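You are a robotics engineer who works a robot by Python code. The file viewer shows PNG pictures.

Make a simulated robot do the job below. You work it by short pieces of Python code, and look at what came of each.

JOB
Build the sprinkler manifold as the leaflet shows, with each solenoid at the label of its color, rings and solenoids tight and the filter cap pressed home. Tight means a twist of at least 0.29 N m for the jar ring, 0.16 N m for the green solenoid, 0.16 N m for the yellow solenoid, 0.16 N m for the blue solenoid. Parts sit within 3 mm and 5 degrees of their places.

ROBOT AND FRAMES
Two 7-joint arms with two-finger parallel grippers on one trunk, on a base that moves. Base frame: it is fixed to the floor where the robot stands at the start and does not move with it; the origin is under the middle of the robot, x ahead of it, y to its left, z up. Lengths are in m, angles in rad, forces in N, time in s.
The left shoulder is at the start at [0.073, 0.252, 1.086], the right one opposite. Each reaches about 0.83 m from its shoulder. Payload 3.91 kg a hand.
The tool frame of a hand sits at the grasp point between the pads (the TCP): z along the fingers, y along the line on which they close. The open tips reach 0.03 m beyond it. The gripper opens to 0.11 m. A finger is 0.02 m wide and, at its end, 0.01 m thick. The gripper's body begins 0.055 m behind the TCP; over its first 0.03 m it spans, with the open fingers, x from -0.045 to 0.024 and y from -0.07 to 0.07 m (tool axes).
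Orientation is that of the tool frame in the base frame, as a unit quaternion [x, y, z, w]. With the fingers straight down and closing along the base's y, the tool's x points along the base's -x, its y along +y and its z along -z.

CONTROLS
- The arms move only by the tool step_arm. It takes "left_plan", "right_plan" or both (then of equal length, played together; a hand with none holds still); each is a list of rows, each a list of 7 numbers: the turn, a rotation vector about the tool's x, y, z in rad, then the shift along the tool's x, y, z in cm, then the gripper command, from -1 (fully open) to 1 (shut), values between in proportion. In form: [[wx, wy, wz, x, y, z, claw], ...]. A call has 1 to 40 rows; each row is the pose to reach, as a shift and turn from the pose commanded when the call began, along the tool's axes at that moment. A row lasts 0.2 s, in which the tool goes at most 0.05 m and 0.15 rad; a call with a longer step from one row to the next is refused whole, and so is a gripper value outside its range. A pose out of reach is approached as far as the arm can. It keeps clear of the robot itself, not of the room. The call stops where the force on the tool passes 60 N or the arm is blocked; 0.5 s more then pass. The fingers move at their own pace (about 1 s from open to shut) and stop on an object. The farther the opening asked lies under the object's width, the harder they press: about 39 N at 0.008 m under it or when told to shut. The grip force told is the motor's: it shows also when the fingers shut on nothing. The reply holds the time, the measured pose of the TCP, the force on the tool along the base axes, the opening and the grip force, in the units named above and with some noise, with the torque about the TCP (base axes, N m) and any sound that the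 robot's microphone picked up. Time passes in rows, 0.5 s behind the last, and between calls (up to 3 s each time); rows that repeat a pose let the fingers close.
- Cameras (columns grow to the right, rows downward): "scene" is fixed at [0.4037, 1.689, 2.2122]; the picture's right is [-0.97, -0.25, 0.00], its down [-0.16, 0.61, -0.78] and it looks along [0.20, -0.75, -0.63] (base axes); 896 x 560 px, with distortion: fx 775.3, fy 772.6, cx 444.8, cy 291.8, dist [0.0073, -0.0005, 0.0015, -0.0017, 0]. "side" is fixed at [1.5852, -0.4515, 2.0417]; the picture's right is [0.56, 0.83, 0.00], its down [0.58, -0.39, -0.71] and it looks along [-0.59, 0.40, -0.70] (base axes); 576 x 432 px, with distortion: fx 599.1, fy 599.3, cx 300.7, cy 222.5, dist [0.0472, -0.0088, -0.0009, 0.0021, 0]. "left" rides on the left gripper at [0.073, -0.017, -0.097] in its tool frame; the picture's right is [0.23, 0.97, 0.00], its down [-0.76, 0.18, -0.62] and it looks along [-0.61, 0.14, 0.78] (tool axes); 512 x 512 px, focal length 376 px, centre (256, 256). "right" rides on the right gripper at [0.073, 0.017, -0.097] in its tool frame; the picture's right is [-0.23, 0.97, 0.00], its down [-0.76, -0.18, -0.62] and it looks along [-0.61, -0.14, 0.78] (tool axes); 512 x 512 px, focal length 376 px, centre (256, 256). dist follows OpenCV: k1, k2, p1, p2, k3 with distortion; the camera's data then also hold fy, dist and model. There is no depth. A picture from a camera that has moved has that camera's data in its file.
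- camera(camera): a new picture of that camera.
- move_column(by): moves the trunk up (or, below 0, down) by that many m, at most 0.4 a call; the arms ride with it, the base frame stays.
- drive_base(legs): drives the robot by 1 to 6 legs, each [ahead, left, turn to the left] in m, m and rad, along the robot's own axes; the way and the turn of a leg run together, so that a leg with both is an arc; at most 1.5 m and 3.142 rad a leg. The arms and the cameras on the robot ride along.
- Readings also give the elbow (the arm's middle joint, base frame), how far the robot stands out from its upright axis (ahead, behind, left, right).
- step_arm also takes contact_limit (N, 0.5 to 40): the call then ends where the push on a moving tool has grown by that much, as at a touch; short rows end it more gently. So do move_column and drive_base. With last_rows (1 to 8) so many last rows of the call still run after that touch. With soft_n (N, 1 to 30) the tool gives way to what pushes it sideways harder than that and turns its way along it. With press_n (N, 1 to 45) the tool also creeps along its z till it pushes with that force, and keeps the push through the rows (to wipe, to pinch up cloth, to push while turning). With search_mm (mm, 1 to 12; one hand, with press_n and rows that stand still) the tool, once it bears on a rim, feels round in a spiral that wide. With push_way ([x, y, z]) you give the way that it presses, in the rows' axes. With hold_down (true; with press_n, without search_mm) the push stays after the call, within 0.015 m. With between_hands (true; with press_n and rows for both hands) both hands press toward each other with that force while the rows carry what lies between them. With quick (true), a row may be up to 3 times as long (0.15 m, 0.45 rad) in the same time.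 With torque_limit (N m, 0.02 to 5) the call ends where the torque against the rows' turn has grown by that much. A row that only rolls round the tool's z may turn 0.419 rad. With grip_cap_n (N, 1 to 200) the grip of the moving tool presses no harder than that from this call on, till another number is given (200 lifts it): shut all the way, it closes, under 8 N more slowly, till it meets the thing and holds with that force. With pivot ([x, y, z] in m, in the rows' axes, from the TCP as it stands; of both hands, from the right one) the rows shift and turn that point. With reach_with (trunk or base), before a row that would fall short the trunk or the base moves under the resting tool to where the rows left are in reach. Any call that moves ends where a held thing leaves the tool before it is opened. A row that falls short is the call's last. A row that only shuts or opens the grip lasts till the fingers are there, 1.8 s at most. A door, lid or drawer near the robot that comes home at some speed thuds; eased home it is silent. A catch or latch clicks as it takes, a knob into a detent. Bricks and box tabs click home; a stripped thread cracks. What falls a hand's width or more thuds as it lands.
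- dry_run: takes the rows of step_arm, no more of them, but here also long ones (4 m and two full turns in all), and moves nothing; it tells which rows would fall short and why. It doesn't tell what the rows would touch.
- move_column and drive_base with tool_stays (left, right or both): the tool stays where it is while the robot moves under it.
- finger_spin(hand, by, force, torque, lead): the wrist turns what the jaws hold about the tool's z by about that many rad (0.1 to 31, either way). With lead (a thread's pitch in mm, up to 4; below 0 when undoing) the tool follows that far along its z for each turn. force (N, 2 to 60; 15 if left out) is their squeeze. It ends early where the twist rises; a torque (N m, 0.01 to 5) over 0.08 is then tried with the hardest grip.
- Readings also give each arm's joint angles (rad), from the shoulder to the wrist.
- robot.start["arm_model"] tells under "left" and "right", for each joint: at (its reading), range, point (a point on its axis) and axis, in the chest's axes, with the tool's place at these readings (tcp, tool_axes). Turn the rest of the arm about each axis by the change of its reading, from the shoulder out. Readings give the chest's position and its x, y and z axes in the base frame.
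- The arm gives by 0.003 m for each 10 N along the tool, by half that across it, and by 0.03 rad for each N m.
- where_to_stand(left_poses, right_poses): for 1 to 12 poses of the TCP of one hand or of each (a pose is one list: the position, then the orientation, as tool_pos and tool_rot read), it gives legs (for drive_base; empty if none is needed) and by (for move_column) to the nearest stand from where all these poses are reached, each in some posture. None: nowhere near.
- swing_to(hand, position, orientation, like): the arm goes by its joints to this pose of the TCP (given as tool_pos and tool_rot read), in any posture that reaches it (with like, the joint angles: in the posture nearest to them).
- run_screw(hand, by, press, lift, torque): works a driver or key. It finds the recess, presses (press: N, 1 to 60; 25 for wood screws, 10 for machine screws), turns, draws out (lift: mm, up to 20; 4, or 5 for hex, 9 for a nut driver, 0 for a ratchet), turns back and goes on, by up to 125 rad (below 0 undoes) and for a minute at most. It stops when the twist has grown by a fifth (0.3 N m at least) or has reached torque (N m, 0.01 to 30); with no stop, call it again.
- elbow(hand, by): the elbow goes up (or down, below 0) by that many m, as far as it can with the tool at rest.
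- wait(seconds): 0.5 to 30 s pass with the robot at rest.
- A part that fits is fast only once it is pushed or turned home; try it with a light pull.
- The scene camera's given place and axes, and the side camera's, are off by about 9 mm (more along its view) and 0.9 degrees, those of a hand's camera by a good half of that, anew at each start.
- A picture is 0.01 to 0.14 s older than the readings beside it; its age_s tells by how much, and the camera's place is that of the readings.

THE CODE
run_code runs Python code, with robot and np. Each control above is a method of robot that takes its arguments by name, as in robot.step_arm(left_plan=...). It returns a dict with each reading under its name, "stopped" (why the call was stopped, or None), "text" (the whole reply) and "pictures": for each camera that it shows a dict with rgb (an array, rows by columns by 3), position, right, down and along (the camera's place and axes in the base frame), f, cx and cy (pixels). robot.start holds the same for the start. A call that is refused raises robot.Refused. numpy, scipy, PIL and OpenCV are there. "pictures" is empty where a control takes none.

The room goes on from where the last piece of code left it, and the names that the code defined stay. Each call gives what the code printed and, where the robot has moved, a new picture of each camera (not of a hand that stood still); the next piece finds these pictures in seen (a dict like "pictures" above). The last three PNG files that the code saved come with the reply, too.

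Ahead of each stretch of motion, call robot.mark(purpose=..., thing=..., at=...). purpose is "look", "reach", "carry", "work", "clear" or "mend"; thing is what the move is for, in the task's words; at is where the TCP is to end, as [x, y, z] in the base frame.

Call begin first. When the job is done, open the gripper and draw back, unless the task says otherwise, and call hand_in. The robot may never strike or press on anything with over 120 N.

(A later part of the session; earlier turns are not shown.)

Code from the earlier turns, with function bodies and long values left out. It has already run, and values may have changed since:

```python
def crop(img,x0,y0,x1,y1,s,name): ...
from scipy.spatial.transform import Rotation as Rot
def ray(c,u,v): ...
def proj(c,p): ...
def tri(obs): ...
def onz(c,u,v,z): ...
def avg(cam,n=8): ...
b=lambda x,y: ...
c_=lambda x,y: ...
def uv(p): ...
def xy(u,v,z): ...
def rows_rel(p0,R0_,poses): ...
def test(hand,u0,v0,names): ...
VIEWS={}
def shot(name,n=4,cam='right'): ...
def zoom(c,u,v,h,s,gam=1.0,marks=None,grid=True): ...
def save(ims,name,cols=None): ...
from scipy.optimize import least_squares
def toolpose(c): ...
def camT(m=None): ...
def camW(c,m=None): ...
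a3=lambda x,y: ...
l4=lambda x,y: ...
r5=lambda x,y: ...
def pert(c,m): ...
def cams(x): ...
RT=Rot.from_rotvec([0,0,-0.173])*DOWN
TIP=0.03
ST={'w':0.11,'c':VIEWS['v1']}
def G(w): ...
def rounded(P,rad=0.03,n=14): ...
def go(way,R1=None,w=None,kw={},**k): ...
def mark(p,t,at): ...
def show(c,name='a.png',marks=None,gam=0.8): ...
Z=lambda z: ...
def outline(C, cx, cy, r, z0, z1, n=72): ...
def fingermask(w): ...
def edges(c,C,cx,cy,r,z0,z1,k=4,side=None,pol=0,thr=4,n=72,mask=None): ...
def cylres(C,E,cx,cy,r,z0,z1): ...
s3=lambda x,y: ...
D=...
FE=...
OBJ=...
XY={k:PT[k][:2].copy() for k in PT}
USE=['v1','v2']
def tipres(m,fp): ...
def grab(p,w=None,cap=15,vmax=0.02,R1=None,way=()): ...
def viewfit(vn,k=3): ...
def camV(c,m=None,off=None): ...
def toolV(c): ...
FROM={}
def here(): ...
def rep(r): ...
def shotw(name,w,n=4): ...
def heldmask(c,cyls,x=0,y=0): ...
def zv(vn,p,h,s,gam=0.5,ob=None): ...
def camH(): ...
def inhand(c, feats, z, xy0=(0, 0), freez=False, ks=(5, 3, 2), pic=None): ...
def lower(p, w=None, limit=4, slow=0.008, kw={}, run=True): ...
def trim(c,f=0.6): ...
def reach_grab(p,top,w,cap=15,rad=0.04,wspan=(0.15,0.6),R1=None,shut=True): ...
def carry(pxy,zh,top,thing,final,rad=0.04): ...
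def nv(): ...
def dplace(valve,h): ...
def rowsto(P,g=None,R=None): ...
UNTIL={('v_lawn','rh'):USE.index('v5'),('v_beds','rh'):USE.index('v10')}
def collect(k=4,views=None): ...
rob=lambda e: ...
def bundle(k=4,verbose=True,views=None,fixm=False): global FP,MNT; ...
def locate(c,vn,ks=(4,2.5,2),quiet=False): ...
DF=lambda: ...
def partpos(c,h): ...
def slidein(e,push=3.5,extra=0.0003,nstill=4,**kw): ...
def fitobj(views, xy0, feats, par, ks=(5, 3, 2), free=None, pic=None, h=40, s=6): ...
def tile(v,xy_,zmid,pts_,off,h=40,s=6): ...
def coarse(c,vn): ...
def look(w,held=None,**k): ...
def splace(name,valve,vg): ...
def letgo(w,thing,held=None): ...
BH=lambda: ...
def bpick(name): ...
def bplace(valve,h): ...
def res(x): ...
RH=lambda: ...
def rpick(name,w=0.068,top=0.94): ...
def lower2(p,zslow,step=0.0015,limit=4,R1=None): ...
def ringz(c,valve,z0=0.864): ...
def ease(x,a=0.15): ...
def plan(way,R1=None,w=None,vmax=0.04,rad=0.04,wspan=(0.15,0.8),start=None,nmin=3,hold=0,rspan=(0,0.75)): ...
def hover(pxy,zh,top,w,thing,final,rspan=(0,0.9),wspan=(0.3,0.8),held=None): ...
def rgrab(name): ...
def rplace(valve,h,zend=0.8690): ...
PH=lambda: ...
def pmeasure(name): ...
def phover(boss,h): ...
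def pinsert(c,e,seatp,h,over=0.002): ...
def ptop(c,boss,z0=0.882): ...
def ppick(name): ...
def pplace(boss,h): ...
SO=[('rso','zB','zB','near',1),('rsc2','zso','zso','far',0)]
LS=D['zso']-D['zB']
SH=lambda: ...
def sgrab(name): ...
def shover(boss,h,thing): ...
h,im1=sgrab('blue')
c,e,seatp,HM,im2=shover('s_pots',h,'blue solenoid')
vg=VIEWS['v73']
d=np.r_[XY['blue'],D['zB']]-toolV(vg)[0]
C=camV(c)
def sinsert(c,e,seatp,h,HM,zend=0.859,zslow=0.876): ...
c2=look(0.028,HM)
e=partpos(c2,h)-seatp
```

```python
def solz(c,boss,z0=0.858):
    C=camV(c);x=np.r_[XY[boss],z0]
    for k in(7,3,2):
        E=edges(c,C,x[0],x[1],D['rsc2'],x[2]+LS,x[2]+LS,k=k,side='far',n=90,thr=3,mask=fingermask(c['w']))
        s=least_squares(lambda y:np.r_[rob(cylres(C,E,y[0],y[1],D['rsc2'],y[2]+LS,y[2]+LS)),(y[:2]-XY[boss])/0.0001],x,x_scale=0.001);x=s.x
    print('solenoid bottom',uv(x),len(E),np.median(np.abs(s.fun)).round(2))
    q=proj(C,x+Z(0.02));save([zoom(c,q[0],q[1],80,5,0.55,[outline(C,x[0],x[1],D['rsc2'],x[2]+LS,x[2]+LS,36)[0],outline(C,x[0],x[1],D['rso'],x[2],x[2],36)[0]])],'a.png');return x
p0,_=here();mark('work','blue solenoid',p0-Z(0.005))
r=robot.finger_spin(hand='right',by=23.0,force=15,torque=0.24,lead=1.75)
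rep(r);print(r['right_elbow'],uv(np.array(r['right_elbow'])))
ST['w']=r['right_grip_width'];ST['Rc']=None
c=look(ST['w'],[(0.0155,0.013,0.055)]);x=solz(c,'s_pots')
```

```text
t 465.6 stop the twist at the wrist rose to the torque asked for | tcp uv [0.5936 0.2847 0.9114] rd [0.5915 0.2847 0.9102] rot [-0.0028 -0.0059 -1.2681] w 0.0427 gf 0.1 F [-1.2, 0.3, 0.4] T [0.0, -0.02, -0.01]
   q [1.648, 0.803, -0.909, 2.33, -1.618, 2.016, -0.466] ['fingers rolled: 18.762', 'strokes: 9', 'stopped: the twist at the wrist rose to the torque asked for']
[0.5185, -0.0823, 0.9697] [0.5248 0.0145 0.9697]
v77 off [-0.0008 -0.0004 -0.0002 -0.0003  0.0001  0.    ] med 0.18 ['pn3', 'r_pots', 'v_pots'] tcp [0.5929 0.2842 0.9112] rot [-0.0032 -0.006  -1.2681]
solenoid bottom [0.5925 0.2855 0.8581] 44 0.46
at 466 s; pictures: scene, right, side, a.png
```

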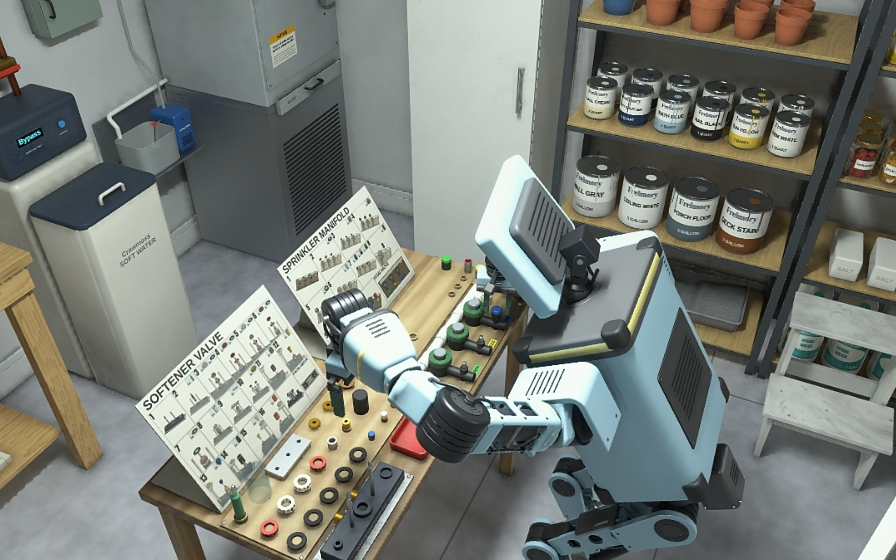

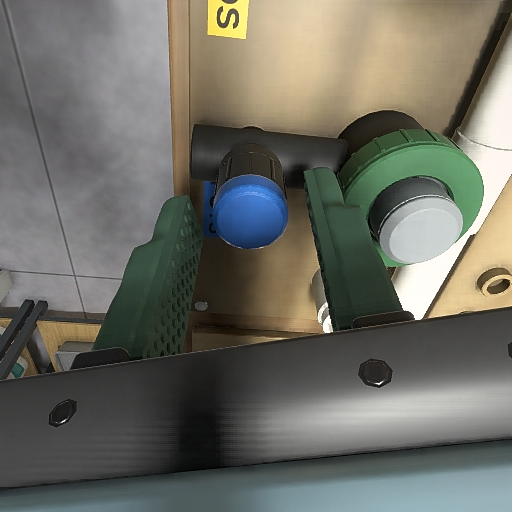

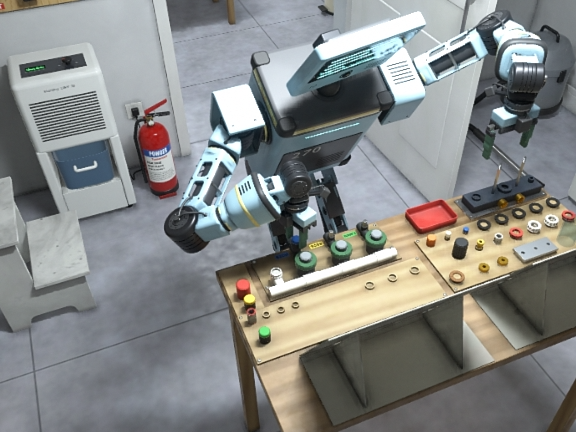

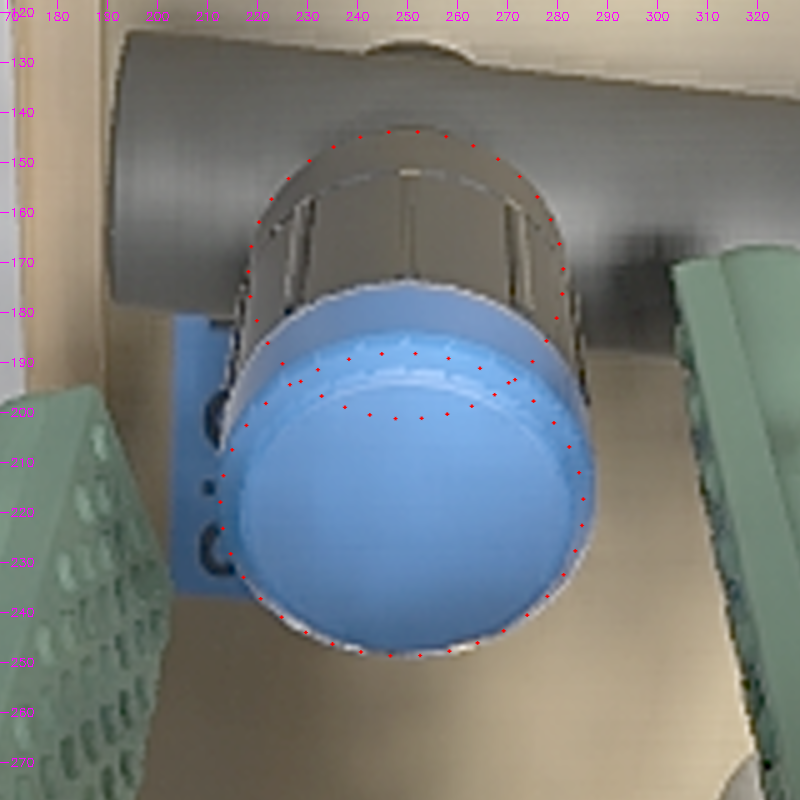

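```python
D.update(zs0=0.858,zs1=0.858+LS)
FE['solv']=[('rsc2','zs1','zs1','far',0)]
XY['sv_pots']=XY['s_pots'].copy();OBJ['sv_pots']='solv';FROM['sv_pots']=len(USE)
p=np.r_[XY['yellow'],0.854+TIP]
c=hover(p[:2],0.912,0.952,0.044,'yellow solenoid',p,wspan=(0.25,0.8))
XY['yellow'],_,i2=fitobj([c['name']],XY['yellow'],SO,{},h=80,s=3)
show(c,'a.png',[o[3] for o in c['ob']],gam=0.7)
```

```text
t 468.4 stop None | tcp uv [0.7132 0.1032 0.912 ] rd [0.7121 0.1052 0.9121] rot [-0.0007  0.0023 -0.0051] w 0.0438 gf 0.0 F [-0.6, 0.2, -0.1] T [0.01, 0.0, 0.01]
   q [1.862, 1.138, -1.154, 1.803, -1.634, 1.773, -2.501] ["right joints allow a turn about the tool's z of: [5.411, -0.349]"]
elbow [0.4376, -0.1357, 1.0424] quat [0.09, 0.996, 0.0, -0.001]
v78 off [0.0001 0.0027 0.0006 0.0012 0.0001 0.0009] med 0.24 ['green', 'pn1', 'pn2', 'pn3', 'screen', 'yellow'] tcp [0.7128 0.1061 0.9126] rot [ 0.0004  0.0024 -0.0041]
[0.7128 0.1048] {} med 0.25 n 47
at 468 s; pictures: scene, right, side, a.png
```

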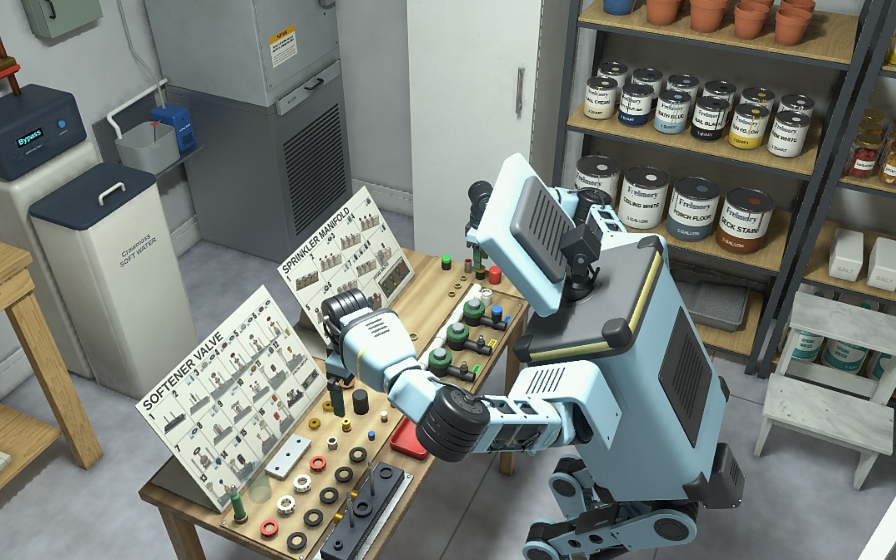

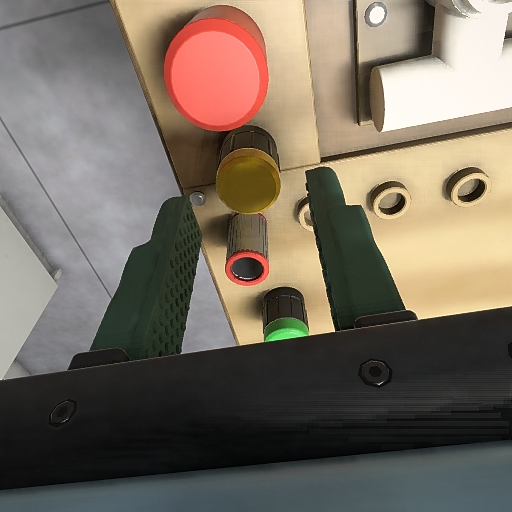

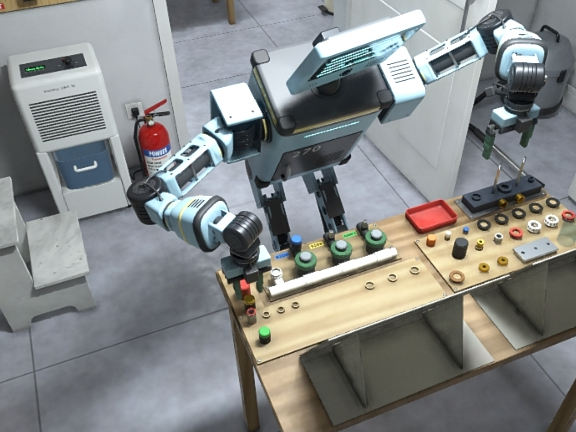

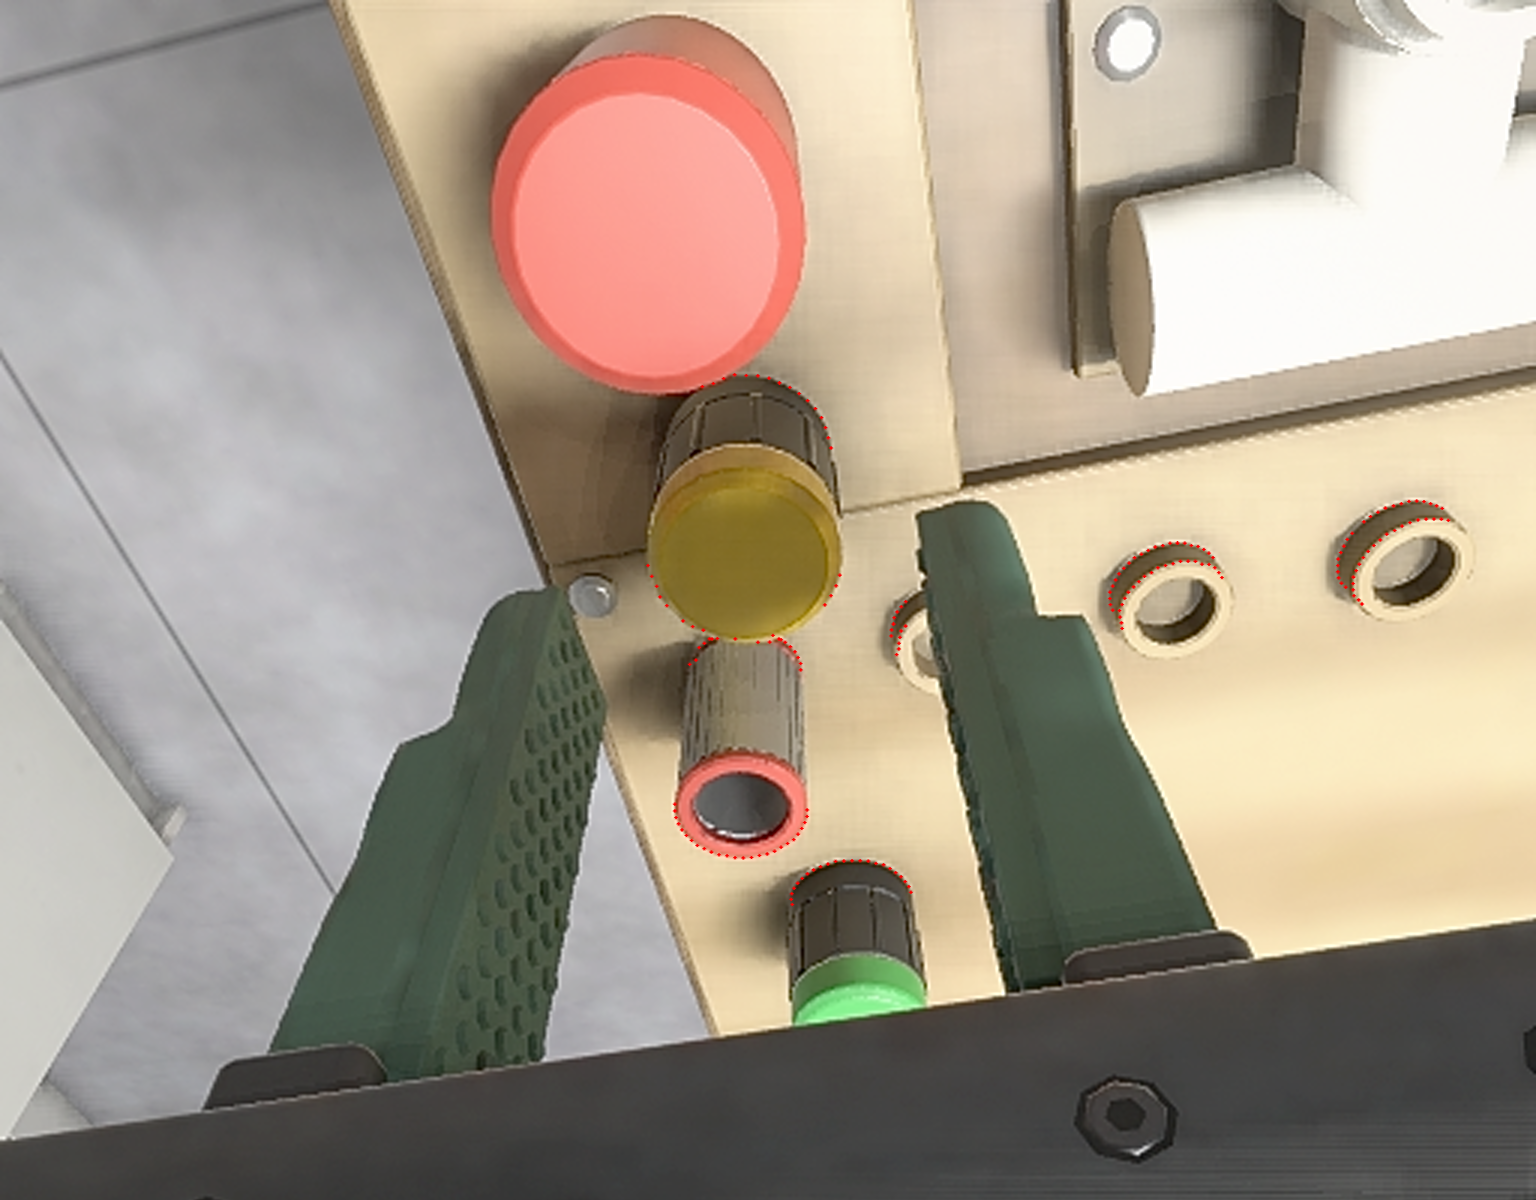

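```python
def shover(boss,h,thing):
    seatp=np.r_[XY[boss],0.8626];pf=seatp-h
    carry(pf[:2],0.882-h[2],0.910-h[2],thing,pf,rad=0.03)
    HM=[(0.0152,-h[2]-LS-0.001,-h[2])]
    c=look(0.028,HM);e=partpos(c,h)-seatp;print('part - seat',uv(e))
    UNTIL[(boss,'rbo')]=len(USE)
    return c,e,seatp,HM
ST['Rc']=Rot.from_rotvec([0,0,-0.004])*RT
h,im1=sgrab('yellow')
assert np.linalg.norm(h[:2])<0.003 and abs(h[2]+0.053)<0.003
c,e,seatp,HM=shover('s_beds',h,'yellow solenoid')
assert np.linalg.norm(e[:2])<0.004
e=sinsert(c,e,seatp,h,HM,zend=0.8618,zslow=0.872)
```

```text
t 470.7 stop None | tcp uv [0.7144 0.1048 0.8832] rd [0.7135 0.104  0.883 ] rot [ 0.0005 -0.0021  0.0063] w 0.0275 gf 19.2 F [0.0, 0.2, -0.2] T [-0.03, 0.0, -0.01]
   q [1.808, 1.143, -1.169, 1.803, -1.67, 1.707, -2.519] ["right joints allow a turn about the tool's z of: [5.411, -0.349]"]
v79 off [-0.0001  0.0007  0.0008  0.0008  0.0001 -0.0003] med 0.17 ['green', 'pn2', 'pn3', 'screen'] tcp [0.7141 0.1055 0.884 ] rot [ 0.0013 -0.002   0.006 ]
expected [-0.0013 -0.0006 -0.0524]
in hand uvz [-0.0017  0.0003 -0.0524] n [33, 25] med 0.26
in hand uvz [-0.0011  0.0002 -0.0534] n [33, 25] med 0.32
t 474.2 stop None | tcp uv [0.5965 0.3877 0.932 ] rd [0.594  0.387  0.9324] rot [-0.0027 -0.0016  0.0044] w 0.0275 gf 19.4 F [-0.1, 0.4, -1.3] T [-0.03, 0.0, 0.0]
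   q [2.128, 0.572, -1.405, 2.194, -1.47, 1.707, -1.517] ["right joints allow a turn about the tool's z of: [4.538, -1.396]"]
v80 off [-0.0005  0.0009  0.0001 -0.0004  0.0004  0.0001] med 0.31 ['filt', 'pn1', 'pn2', 'pn3', 'r_beds', 'r_lawn', 'r_pots', 's_lawn', 'sv_pots', 'v_lawn', 'v_pots'] tcp [0.5959 0.3884 0.9321] rot [-0.0031 -0.0012  0.0046]
part - seat [-0.0001 -0.0015  0.0171]
t 476.8 stop stopped in row 10 (right hand): the force on the tool changed by as much as was asked; the commanded pose now lies on the row's line, as far along as the tool got | tcp uv [0.5956 0.3886 0.9156] rd [0.5946 0.3891 0.9152] rot [-0.0001  0.0001  0.0045] w 0.0275 gf 19.1 F [-0.1, 2.5, -0.7] T [0.09, 0.02, -0.05]
   q [2.094, 0.572, -1.428, 2.201, -1.515, 1.686, -1.515] ["right joints allow a turn about the tool's z of: [4.538, -1.396]", "stopped in row 10 (right hand): the force on the tool changed by as much as was asked; the commanded pose now lies on the row's line, as far along as the tool got"]
v81 off [ 0.0002  0.0011 -0.0007  0.0011  0.     -0.0004] med 0.4 ['filt', 'r_beds', 'r_lawn', 'r_pots', 's_lawn', 'sv_pots', 'v_lawn', 'v_pots'] tcp [0.5955 0.3898 0.9149] rot [0.001  0.0001 0.0041]
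part - seat [-0.0005  0.0001 -0.0001] bottom z 0.8624653722917487
in hand uvz [-0.0016  0.0004 -0.0524] n [36, 25] med 0.14
at 477 s; pictures: scene, right, side, a.png
```

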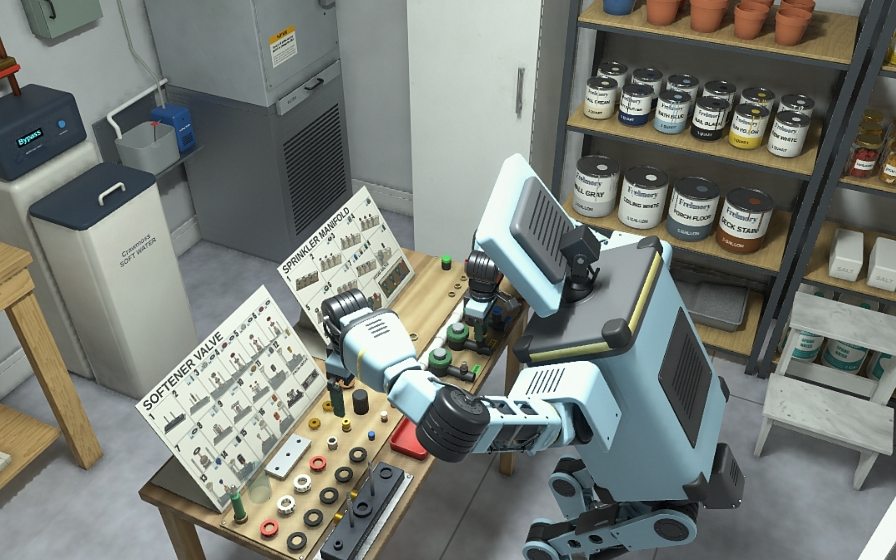

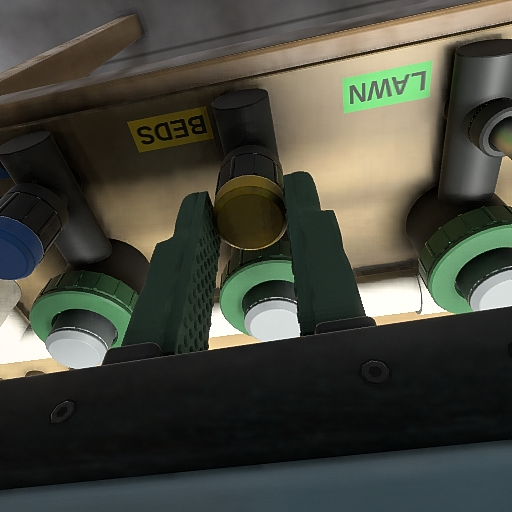

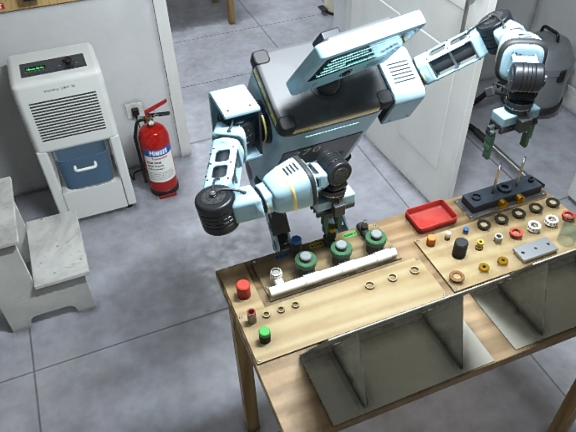

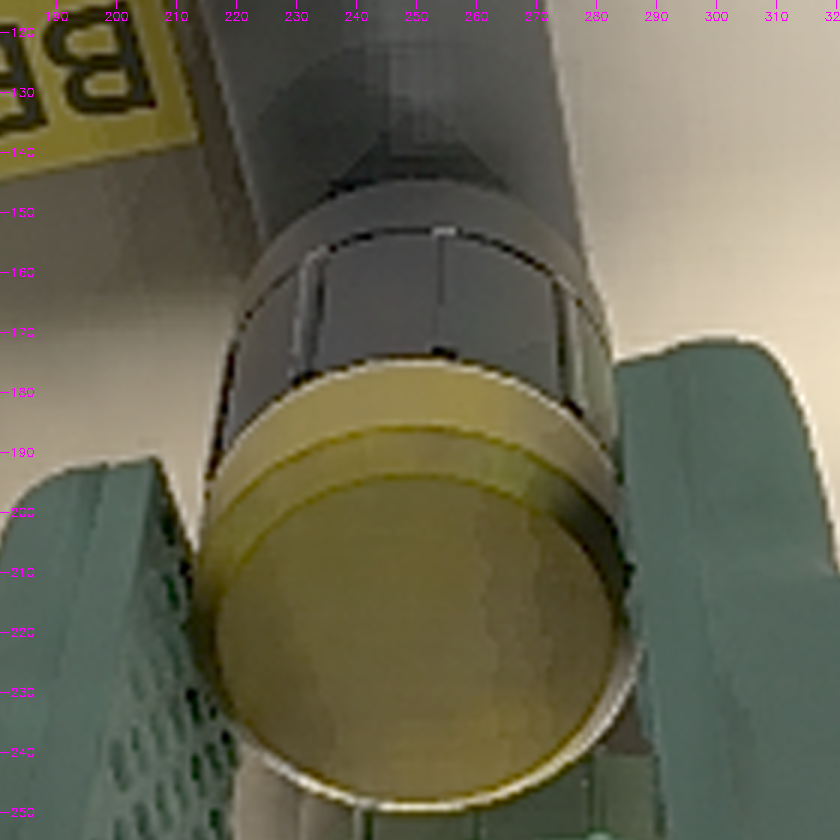

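```python
p0,_=here();mark('work','yellow solenoid',p0-Z(0.0045)); r=robot.finger_spin(hand='right',by=23.0,force=15,torque=0.24,lead=1.5); rep(r); ST['w']=r['right_grip_width'];ST['Rc']=None; c=look(ST['w'],[(0.0155,0.013,0.055)]); solz(c,'s_beds')
```

```text
t 549.0 stop the twist at the wrist rose to the torque asked for | tcp uv [0.5949 0.39   0.9118] rd [0.5944 0.3885 0.9126] rot [ 0.0118  0.0092 -2.2916] w 0.0431 gf 0.1 F [-0.2, -0.1, 0.6] T [-0.01, -0.01, 0.03]
   q [1.796, 0.504, -1.126, 2.208, -1.651, 1.951, 0.773] ['fingers rolled: 18.588', 'strokes: 9', 'stopped: the twist at the wrist rose to the torque asked for']
v82 off [-0.0016 -0.0004 -0.0004 -0.0007  0.0006 -0.0003] med 0.36 ['r_beds', 'r_pots', 's_lawn', 'v_pots'] tcp [0.5933 0.3892 0.9114] rot [ 0.0107  0.0088 -2.2918]
solenoid bottom [0.5944 0.39   0.8577] 39 0.47
at 549 s; pictures: scene, right, side, a.png
```

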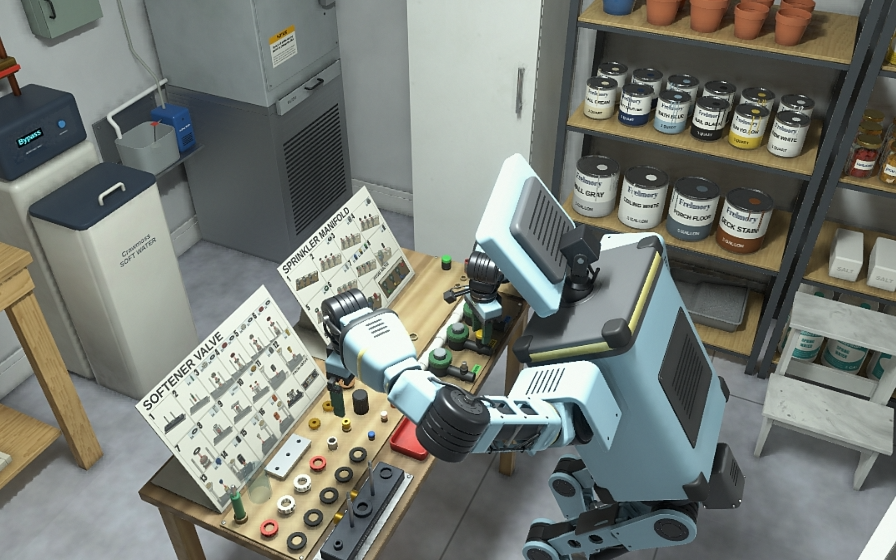

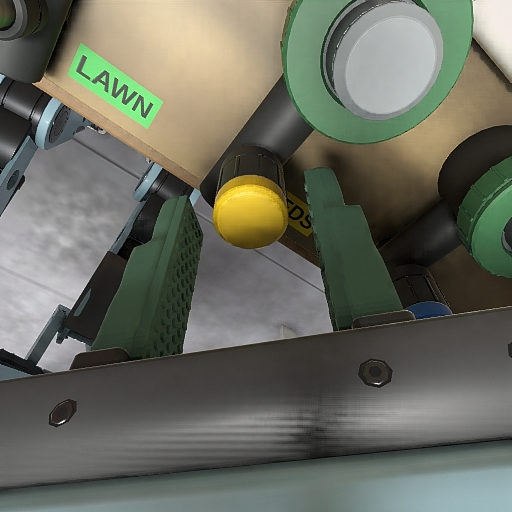

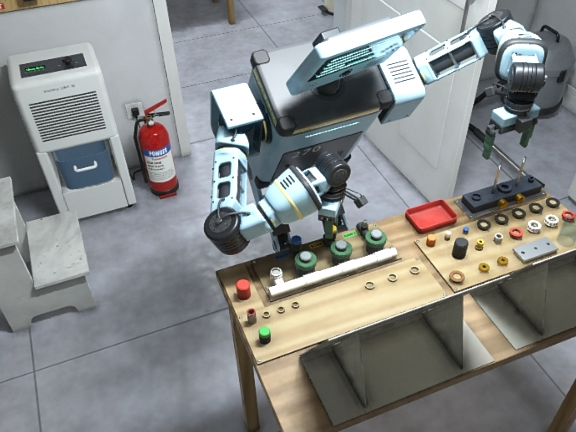

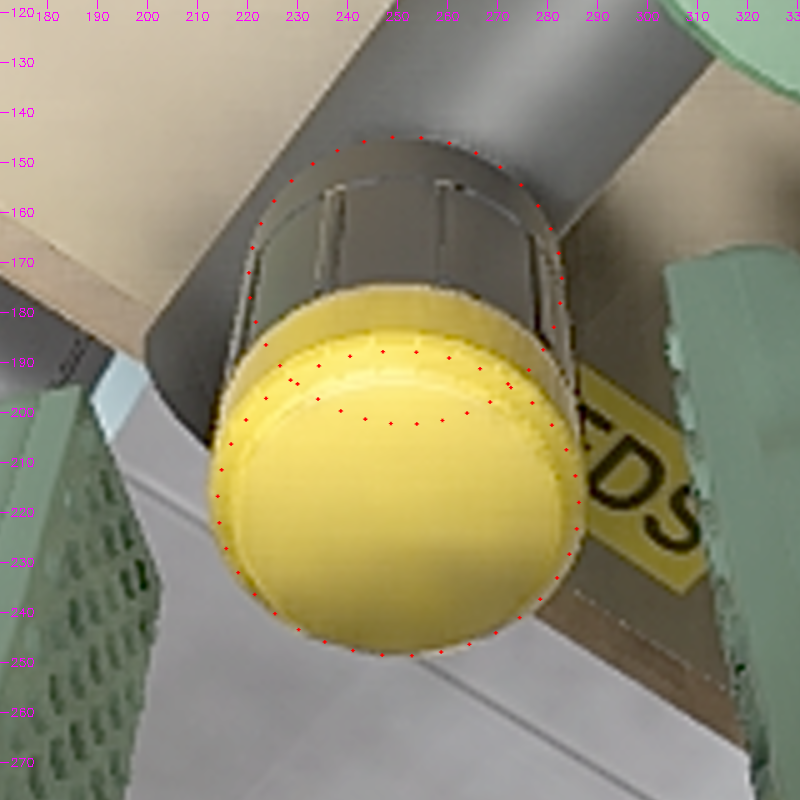

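```python
XY['sv_beds']=XY['s_beds'].copy();OBJ['sv_beds']='solv';FROM['sv_beds']=len(USE)
p=np.r_[XY['green'],0.854+TIP]; c=hover(p[:2],0.912,0.952,0.044,'green solenoid',p,wspan=(0.25,0.8))
```

```text
t 553.4 stop None | tcp uv [0.8233 0.1047 0.9124] rd [0.8222 0.104  0.9124] rot [ 0.0019 -0.0043  0.0003] w 0.0439 gf 0.2 F [0.7, -0.5, 0.0] T [0.05, 0.01, 0.0]
   q [2.047, 0.855, -1.337, 1.279, -1.67, 1.717, -2.73] ["right joints allow a turn about the tool's z of: [5.76, -0.175]"]
elbow [0.5241, -0.0938, 1.0589] quat [0.087, 0.996, 0.002, 0.003]
v83 off [-0.0007  0.0009  0.0005  0.0003 -0.0001 -0.0002] med 0.24 ['green', 'screen'] tcp [0.8224 0.1055 0.9129] rot [ 0.0022 -0.0043  0.    ]
at 553 s; pictures: scene, right, side
```

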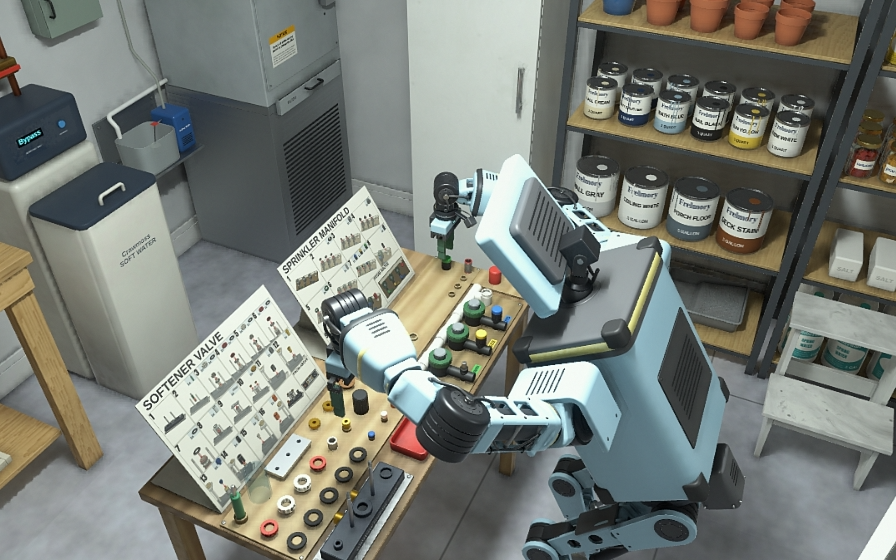

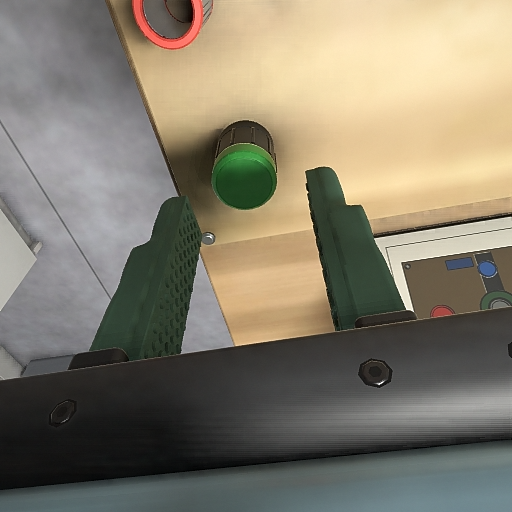

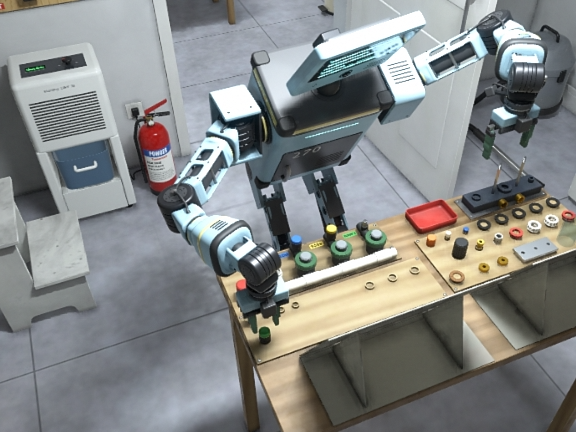

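```python
h,im1=sgrab('green'); c,e,seatp,HM=shover('s_lawn',h,'green solenoid')
```

```text
t 556.0 stop None | tcp uv [0.8228 0.1027 0.8836] rd [0.8221 0.1017 0.8839] rot [ 0.0029 -0.0049 -0.0022] w 0.0273 gf 19.2 F [0.0, 0.5, 0.3] T [0.03, 0.04, -0.03]
   q [2.004, 0.866, -1.37, 1.288, -1.676, 1.651, -2.728] ["right joints allow a turn about the tool's z of: [5.76, -0.175]"]
v84 off [-0.0017  0.0013 -0.0003  0.0004  0.0004 -0.0001] med 0.29 ['screen'] tcp [0.8209 0.1037 0.8832] rot [ 0.0032 -0.0044 -0.0023]
expected [-0.0004 -0.0003 -0.0517]
in hand uvz [-0.0011  0.0004 -0.0517] n [38, 27] med 0.2
in hand uvz [-0.0006  0.0003 -0.0525] n [38, 27] med 0.13
t 560.8 stop None | tcp uv [0.5987 0.4914 0.9332] rd [0.5974 0.491  0.9341] rot [ 0.0039 -0.0034 -0.0008] w 0.0271 gf 18.9 F [-0.3, -0.4, -1.1] T [-0.01, 0.0, -0.03]
   q [2.176, 0.251, -1.459, 1.972, -1.48, 1.665, -1.412] ["right joints allow a turn about the tool's z of: [4.712, -1.571]"]
v85 off [-0.0005 -0.0001  0.0002 -0.0006  0.0003  0.    ] med 0.25 ['r_beds', 'r_lawn', 'screw3', 'screw6', 'sv_beds', 'v_beds', 'v_pots'] tcp [0.5983 0.4912 0.9335] rot [ 0.0033 -0.0031 -0.0008]
part - seat [ 0.0013 -0.0027  0.0192]
at 561 s; pictures: scene, right, side
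```

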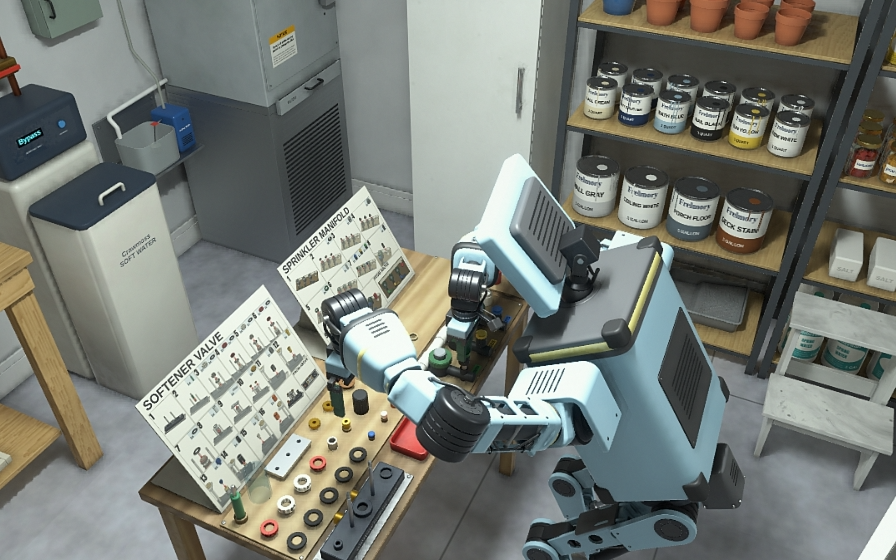

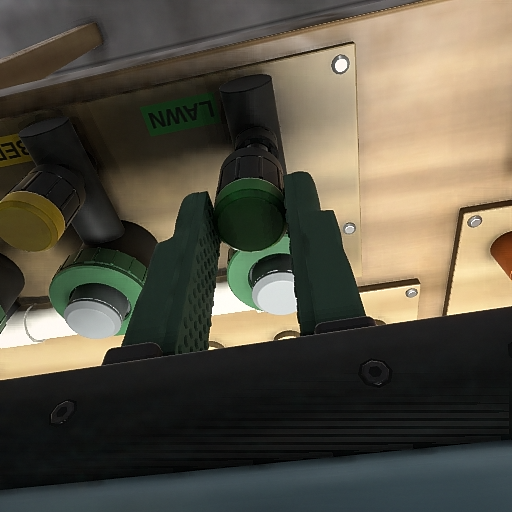

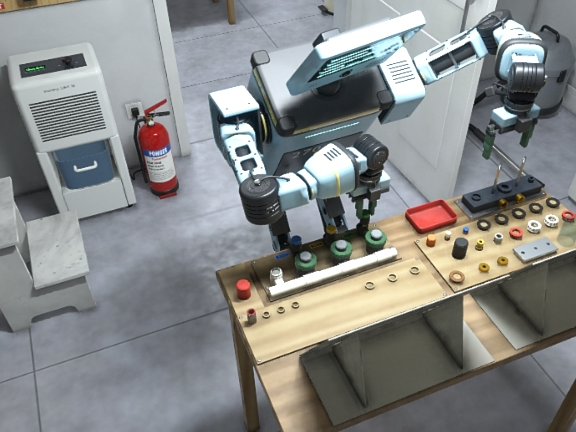

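```python
e=sinsert(c,e,seatp,h,HM,zend=0.8618,zslow=0.872)
```

```text
t 563.1 stop stopped in row 9 (right hand): the force on the tool changed by as much as was asked; the commanded pose now lies on the row's line, as far along as the tool got | tcp uv [0.5963 0.4967 0.9184] rd [0.5956 0.4955 0.9189] rot [ 0.0031 -0.0046 -0.0004] w 0.0271 gf 18.8 F [-0.1, 0.1, 0.5] T [-0.01, -0.03, -0.02]
   q [2.152, 0.241, -1.48, 1.974, -1.513, 1.648, -1.403] ["right joints allow a turn about the tool's z of: [4.363, -1.571]", "stopped in row 9 (right hand): the force on the tool changed by as much as was asked; the commanded pose now lies on the row's line, as far along as the tool got"]
v86 off [-0.0002 -0.0014 -0.0003 -0.0002 -0.0004 -0.0014] med 0.29 ['r_beds', 'r_lawn', 'screw3', 'screw6', 'v_beds', 'v_pots'] tcp [0.5964 0.4952 0.9182] rot [ 0.0029 -0.0051 -0.0019]
part - seat [-0.0005  0.0014  0.0039] bottom z 0.8665111011205407
in hand uvz [-0.001   0.0003 -0.0517] n [31, 24] med 0.29
at 563 s; pictures: scene, right, side, a.png
```

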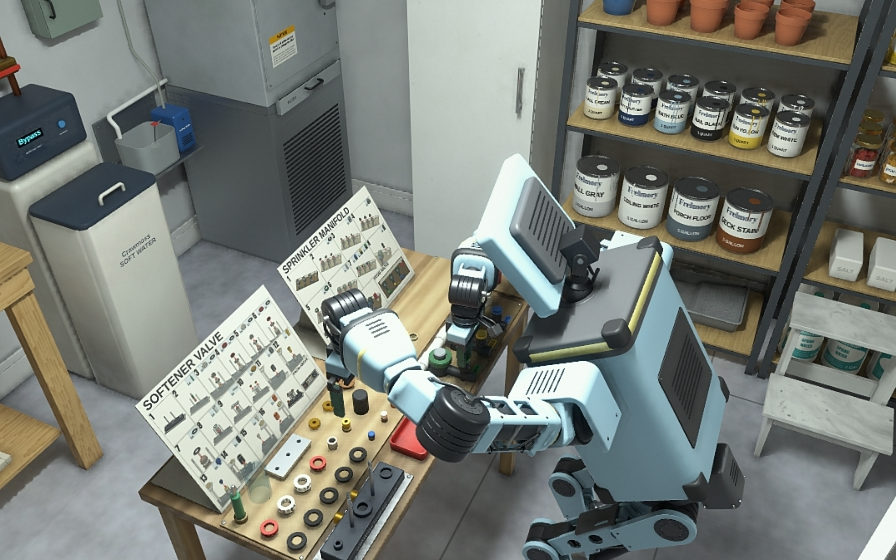

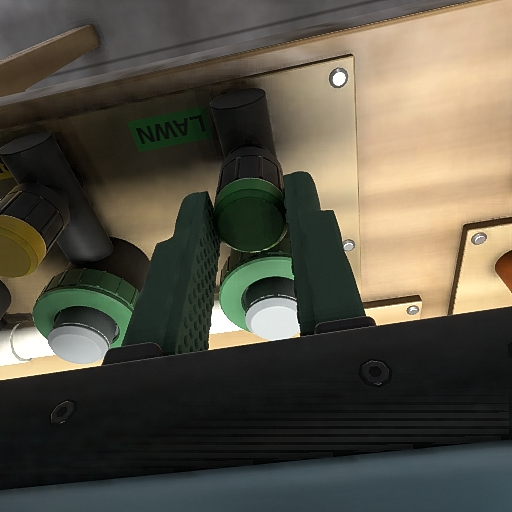

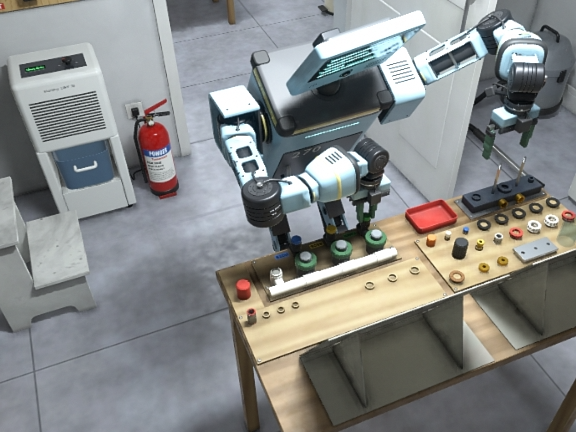

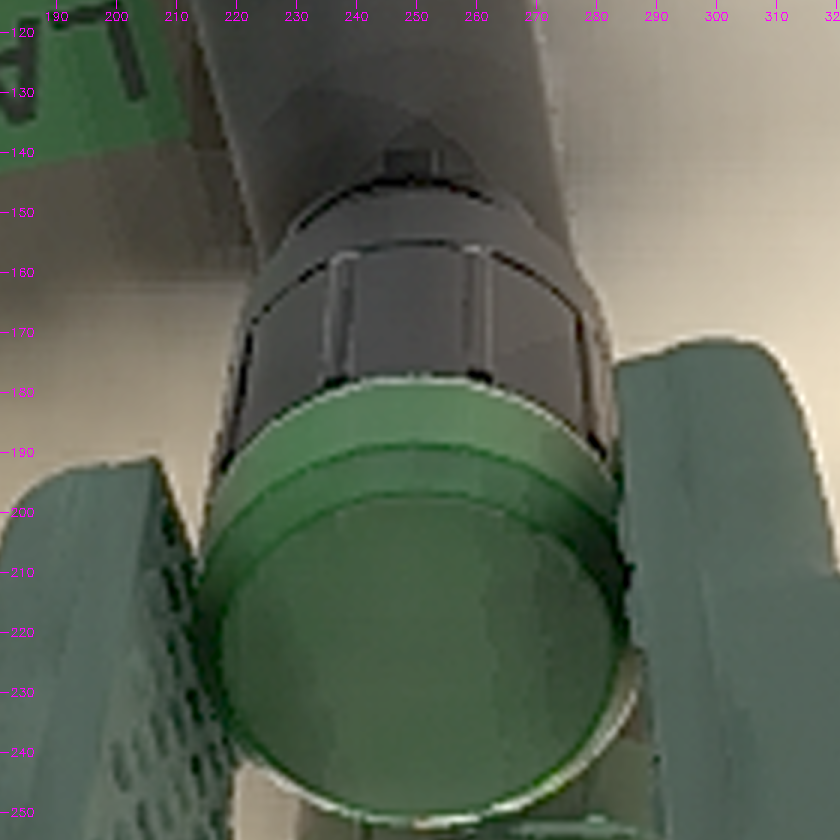

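```python
slidein(e,push=3,extra=0.0001,nstill=6)
c=look(ST['w'],HM); pp=partpos(c,h); e=pp-seatp; print('part-seat',np.round(uv(e),4),'bottom z',pp[2])
```

```text
t 565.1 stop None | tcp uv [0.5953 0.495  0.9149] rd [0.595  0.4938 0.9145] rot [ 0.0028 -0.0043 -0.0023] w 0.0271 gf 18.4 F [-0.1, 1.0, 2.3] T [-0.02, -0.01, 0.02]
   q [2.145, 0.244, -1.485, 1.977, -1.522, 1.642, -1.405] ["right joints allow a turn about the tool's z of: [4.363, -1.571]"]
v87 off [ 0.0007 -0.0009  0.0003 -0.0009  0.      0.0006] med 0.41 ['r_beds', 'screw6', 'sv_beds', 'v_beds', 'v_pots'] tcp [0.5962 0.4942 0.9152] rot [ 0.0019 -0.0042 -0.0017]
part-seat [-0.0007  0.0002  0.0009] bottom z 0.8635022018995461
at 565 s; pictures: scene, right, side
```

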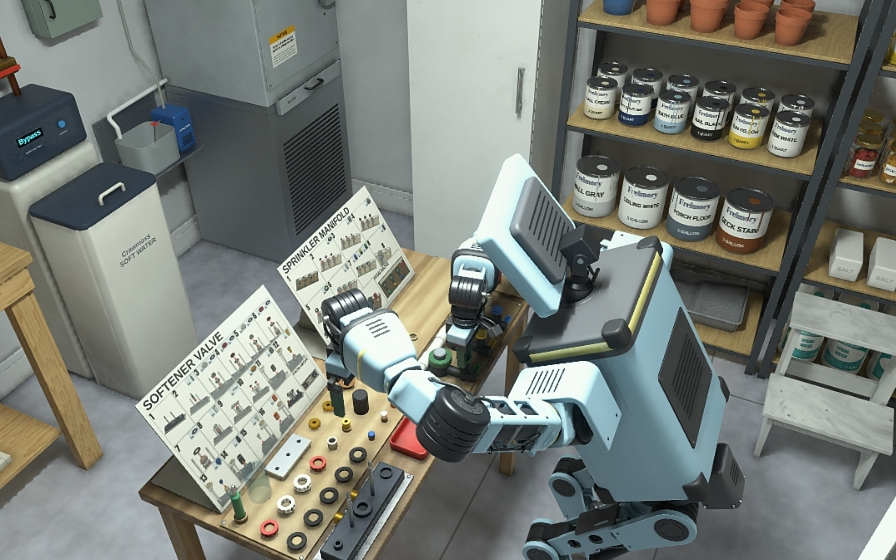

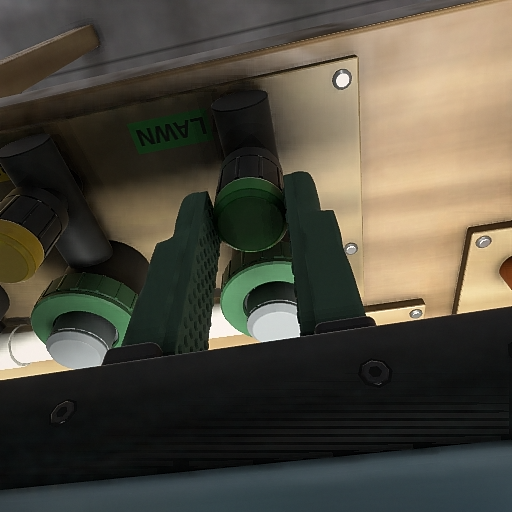

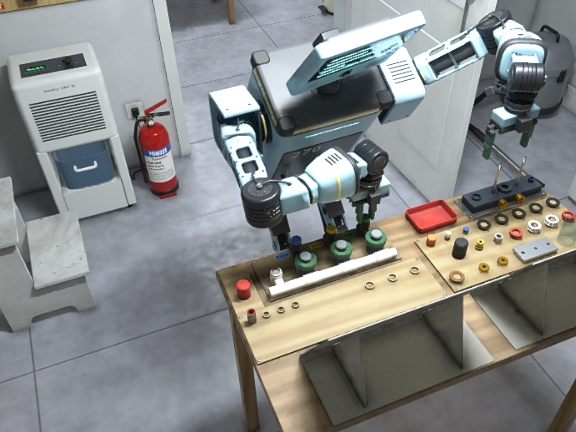

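```python
p0,_=here();mark('work','green solenoid',p0-Z(0.0045)); r=robot.finger_spin(hand='right',by=23.0,force=15,torque=0.24,lead=1.5); rep(r); ST['w']=r['right_grip_width'];ST['Rc']=None; c=look(ST['w'],[(0.0155,0.013,0.055)]); solz(c,'s_lawn')
```

```text
t 631.2 stop the twist at the wrist rose to the torque asked for | tcp uv [0.5969 0.4945 0.9096] rd [0.5975 0.4942 0.9092] rot [0.0046 0.0077 2.9417] w 0.0429 gf 0.1 F [-0.6, -0.2, -0.1] T [0.0, 0.03, 0.01]
   q [1.939, 0.208, -1.306, 1.969, -1.651, 1.854, 1.927] ['fingers rolled: 19.024', 'strokes: 8', 'stopped: the twist at the wrist rose to the torque asked for']
v88 off [-0.0012  0.0003  0.0009  0.0007  0.0001  0.0001] med 0.36 ['r_lawn', 'screw6'] tcp [0.5956 0.4946 0.9106] rot [0.0049 0.0066 2.9418]
solenoid bottom [0.596  0.4944 0.8578] 40 0.36
at 631 s; pictures: scene, right, side, a.png
```

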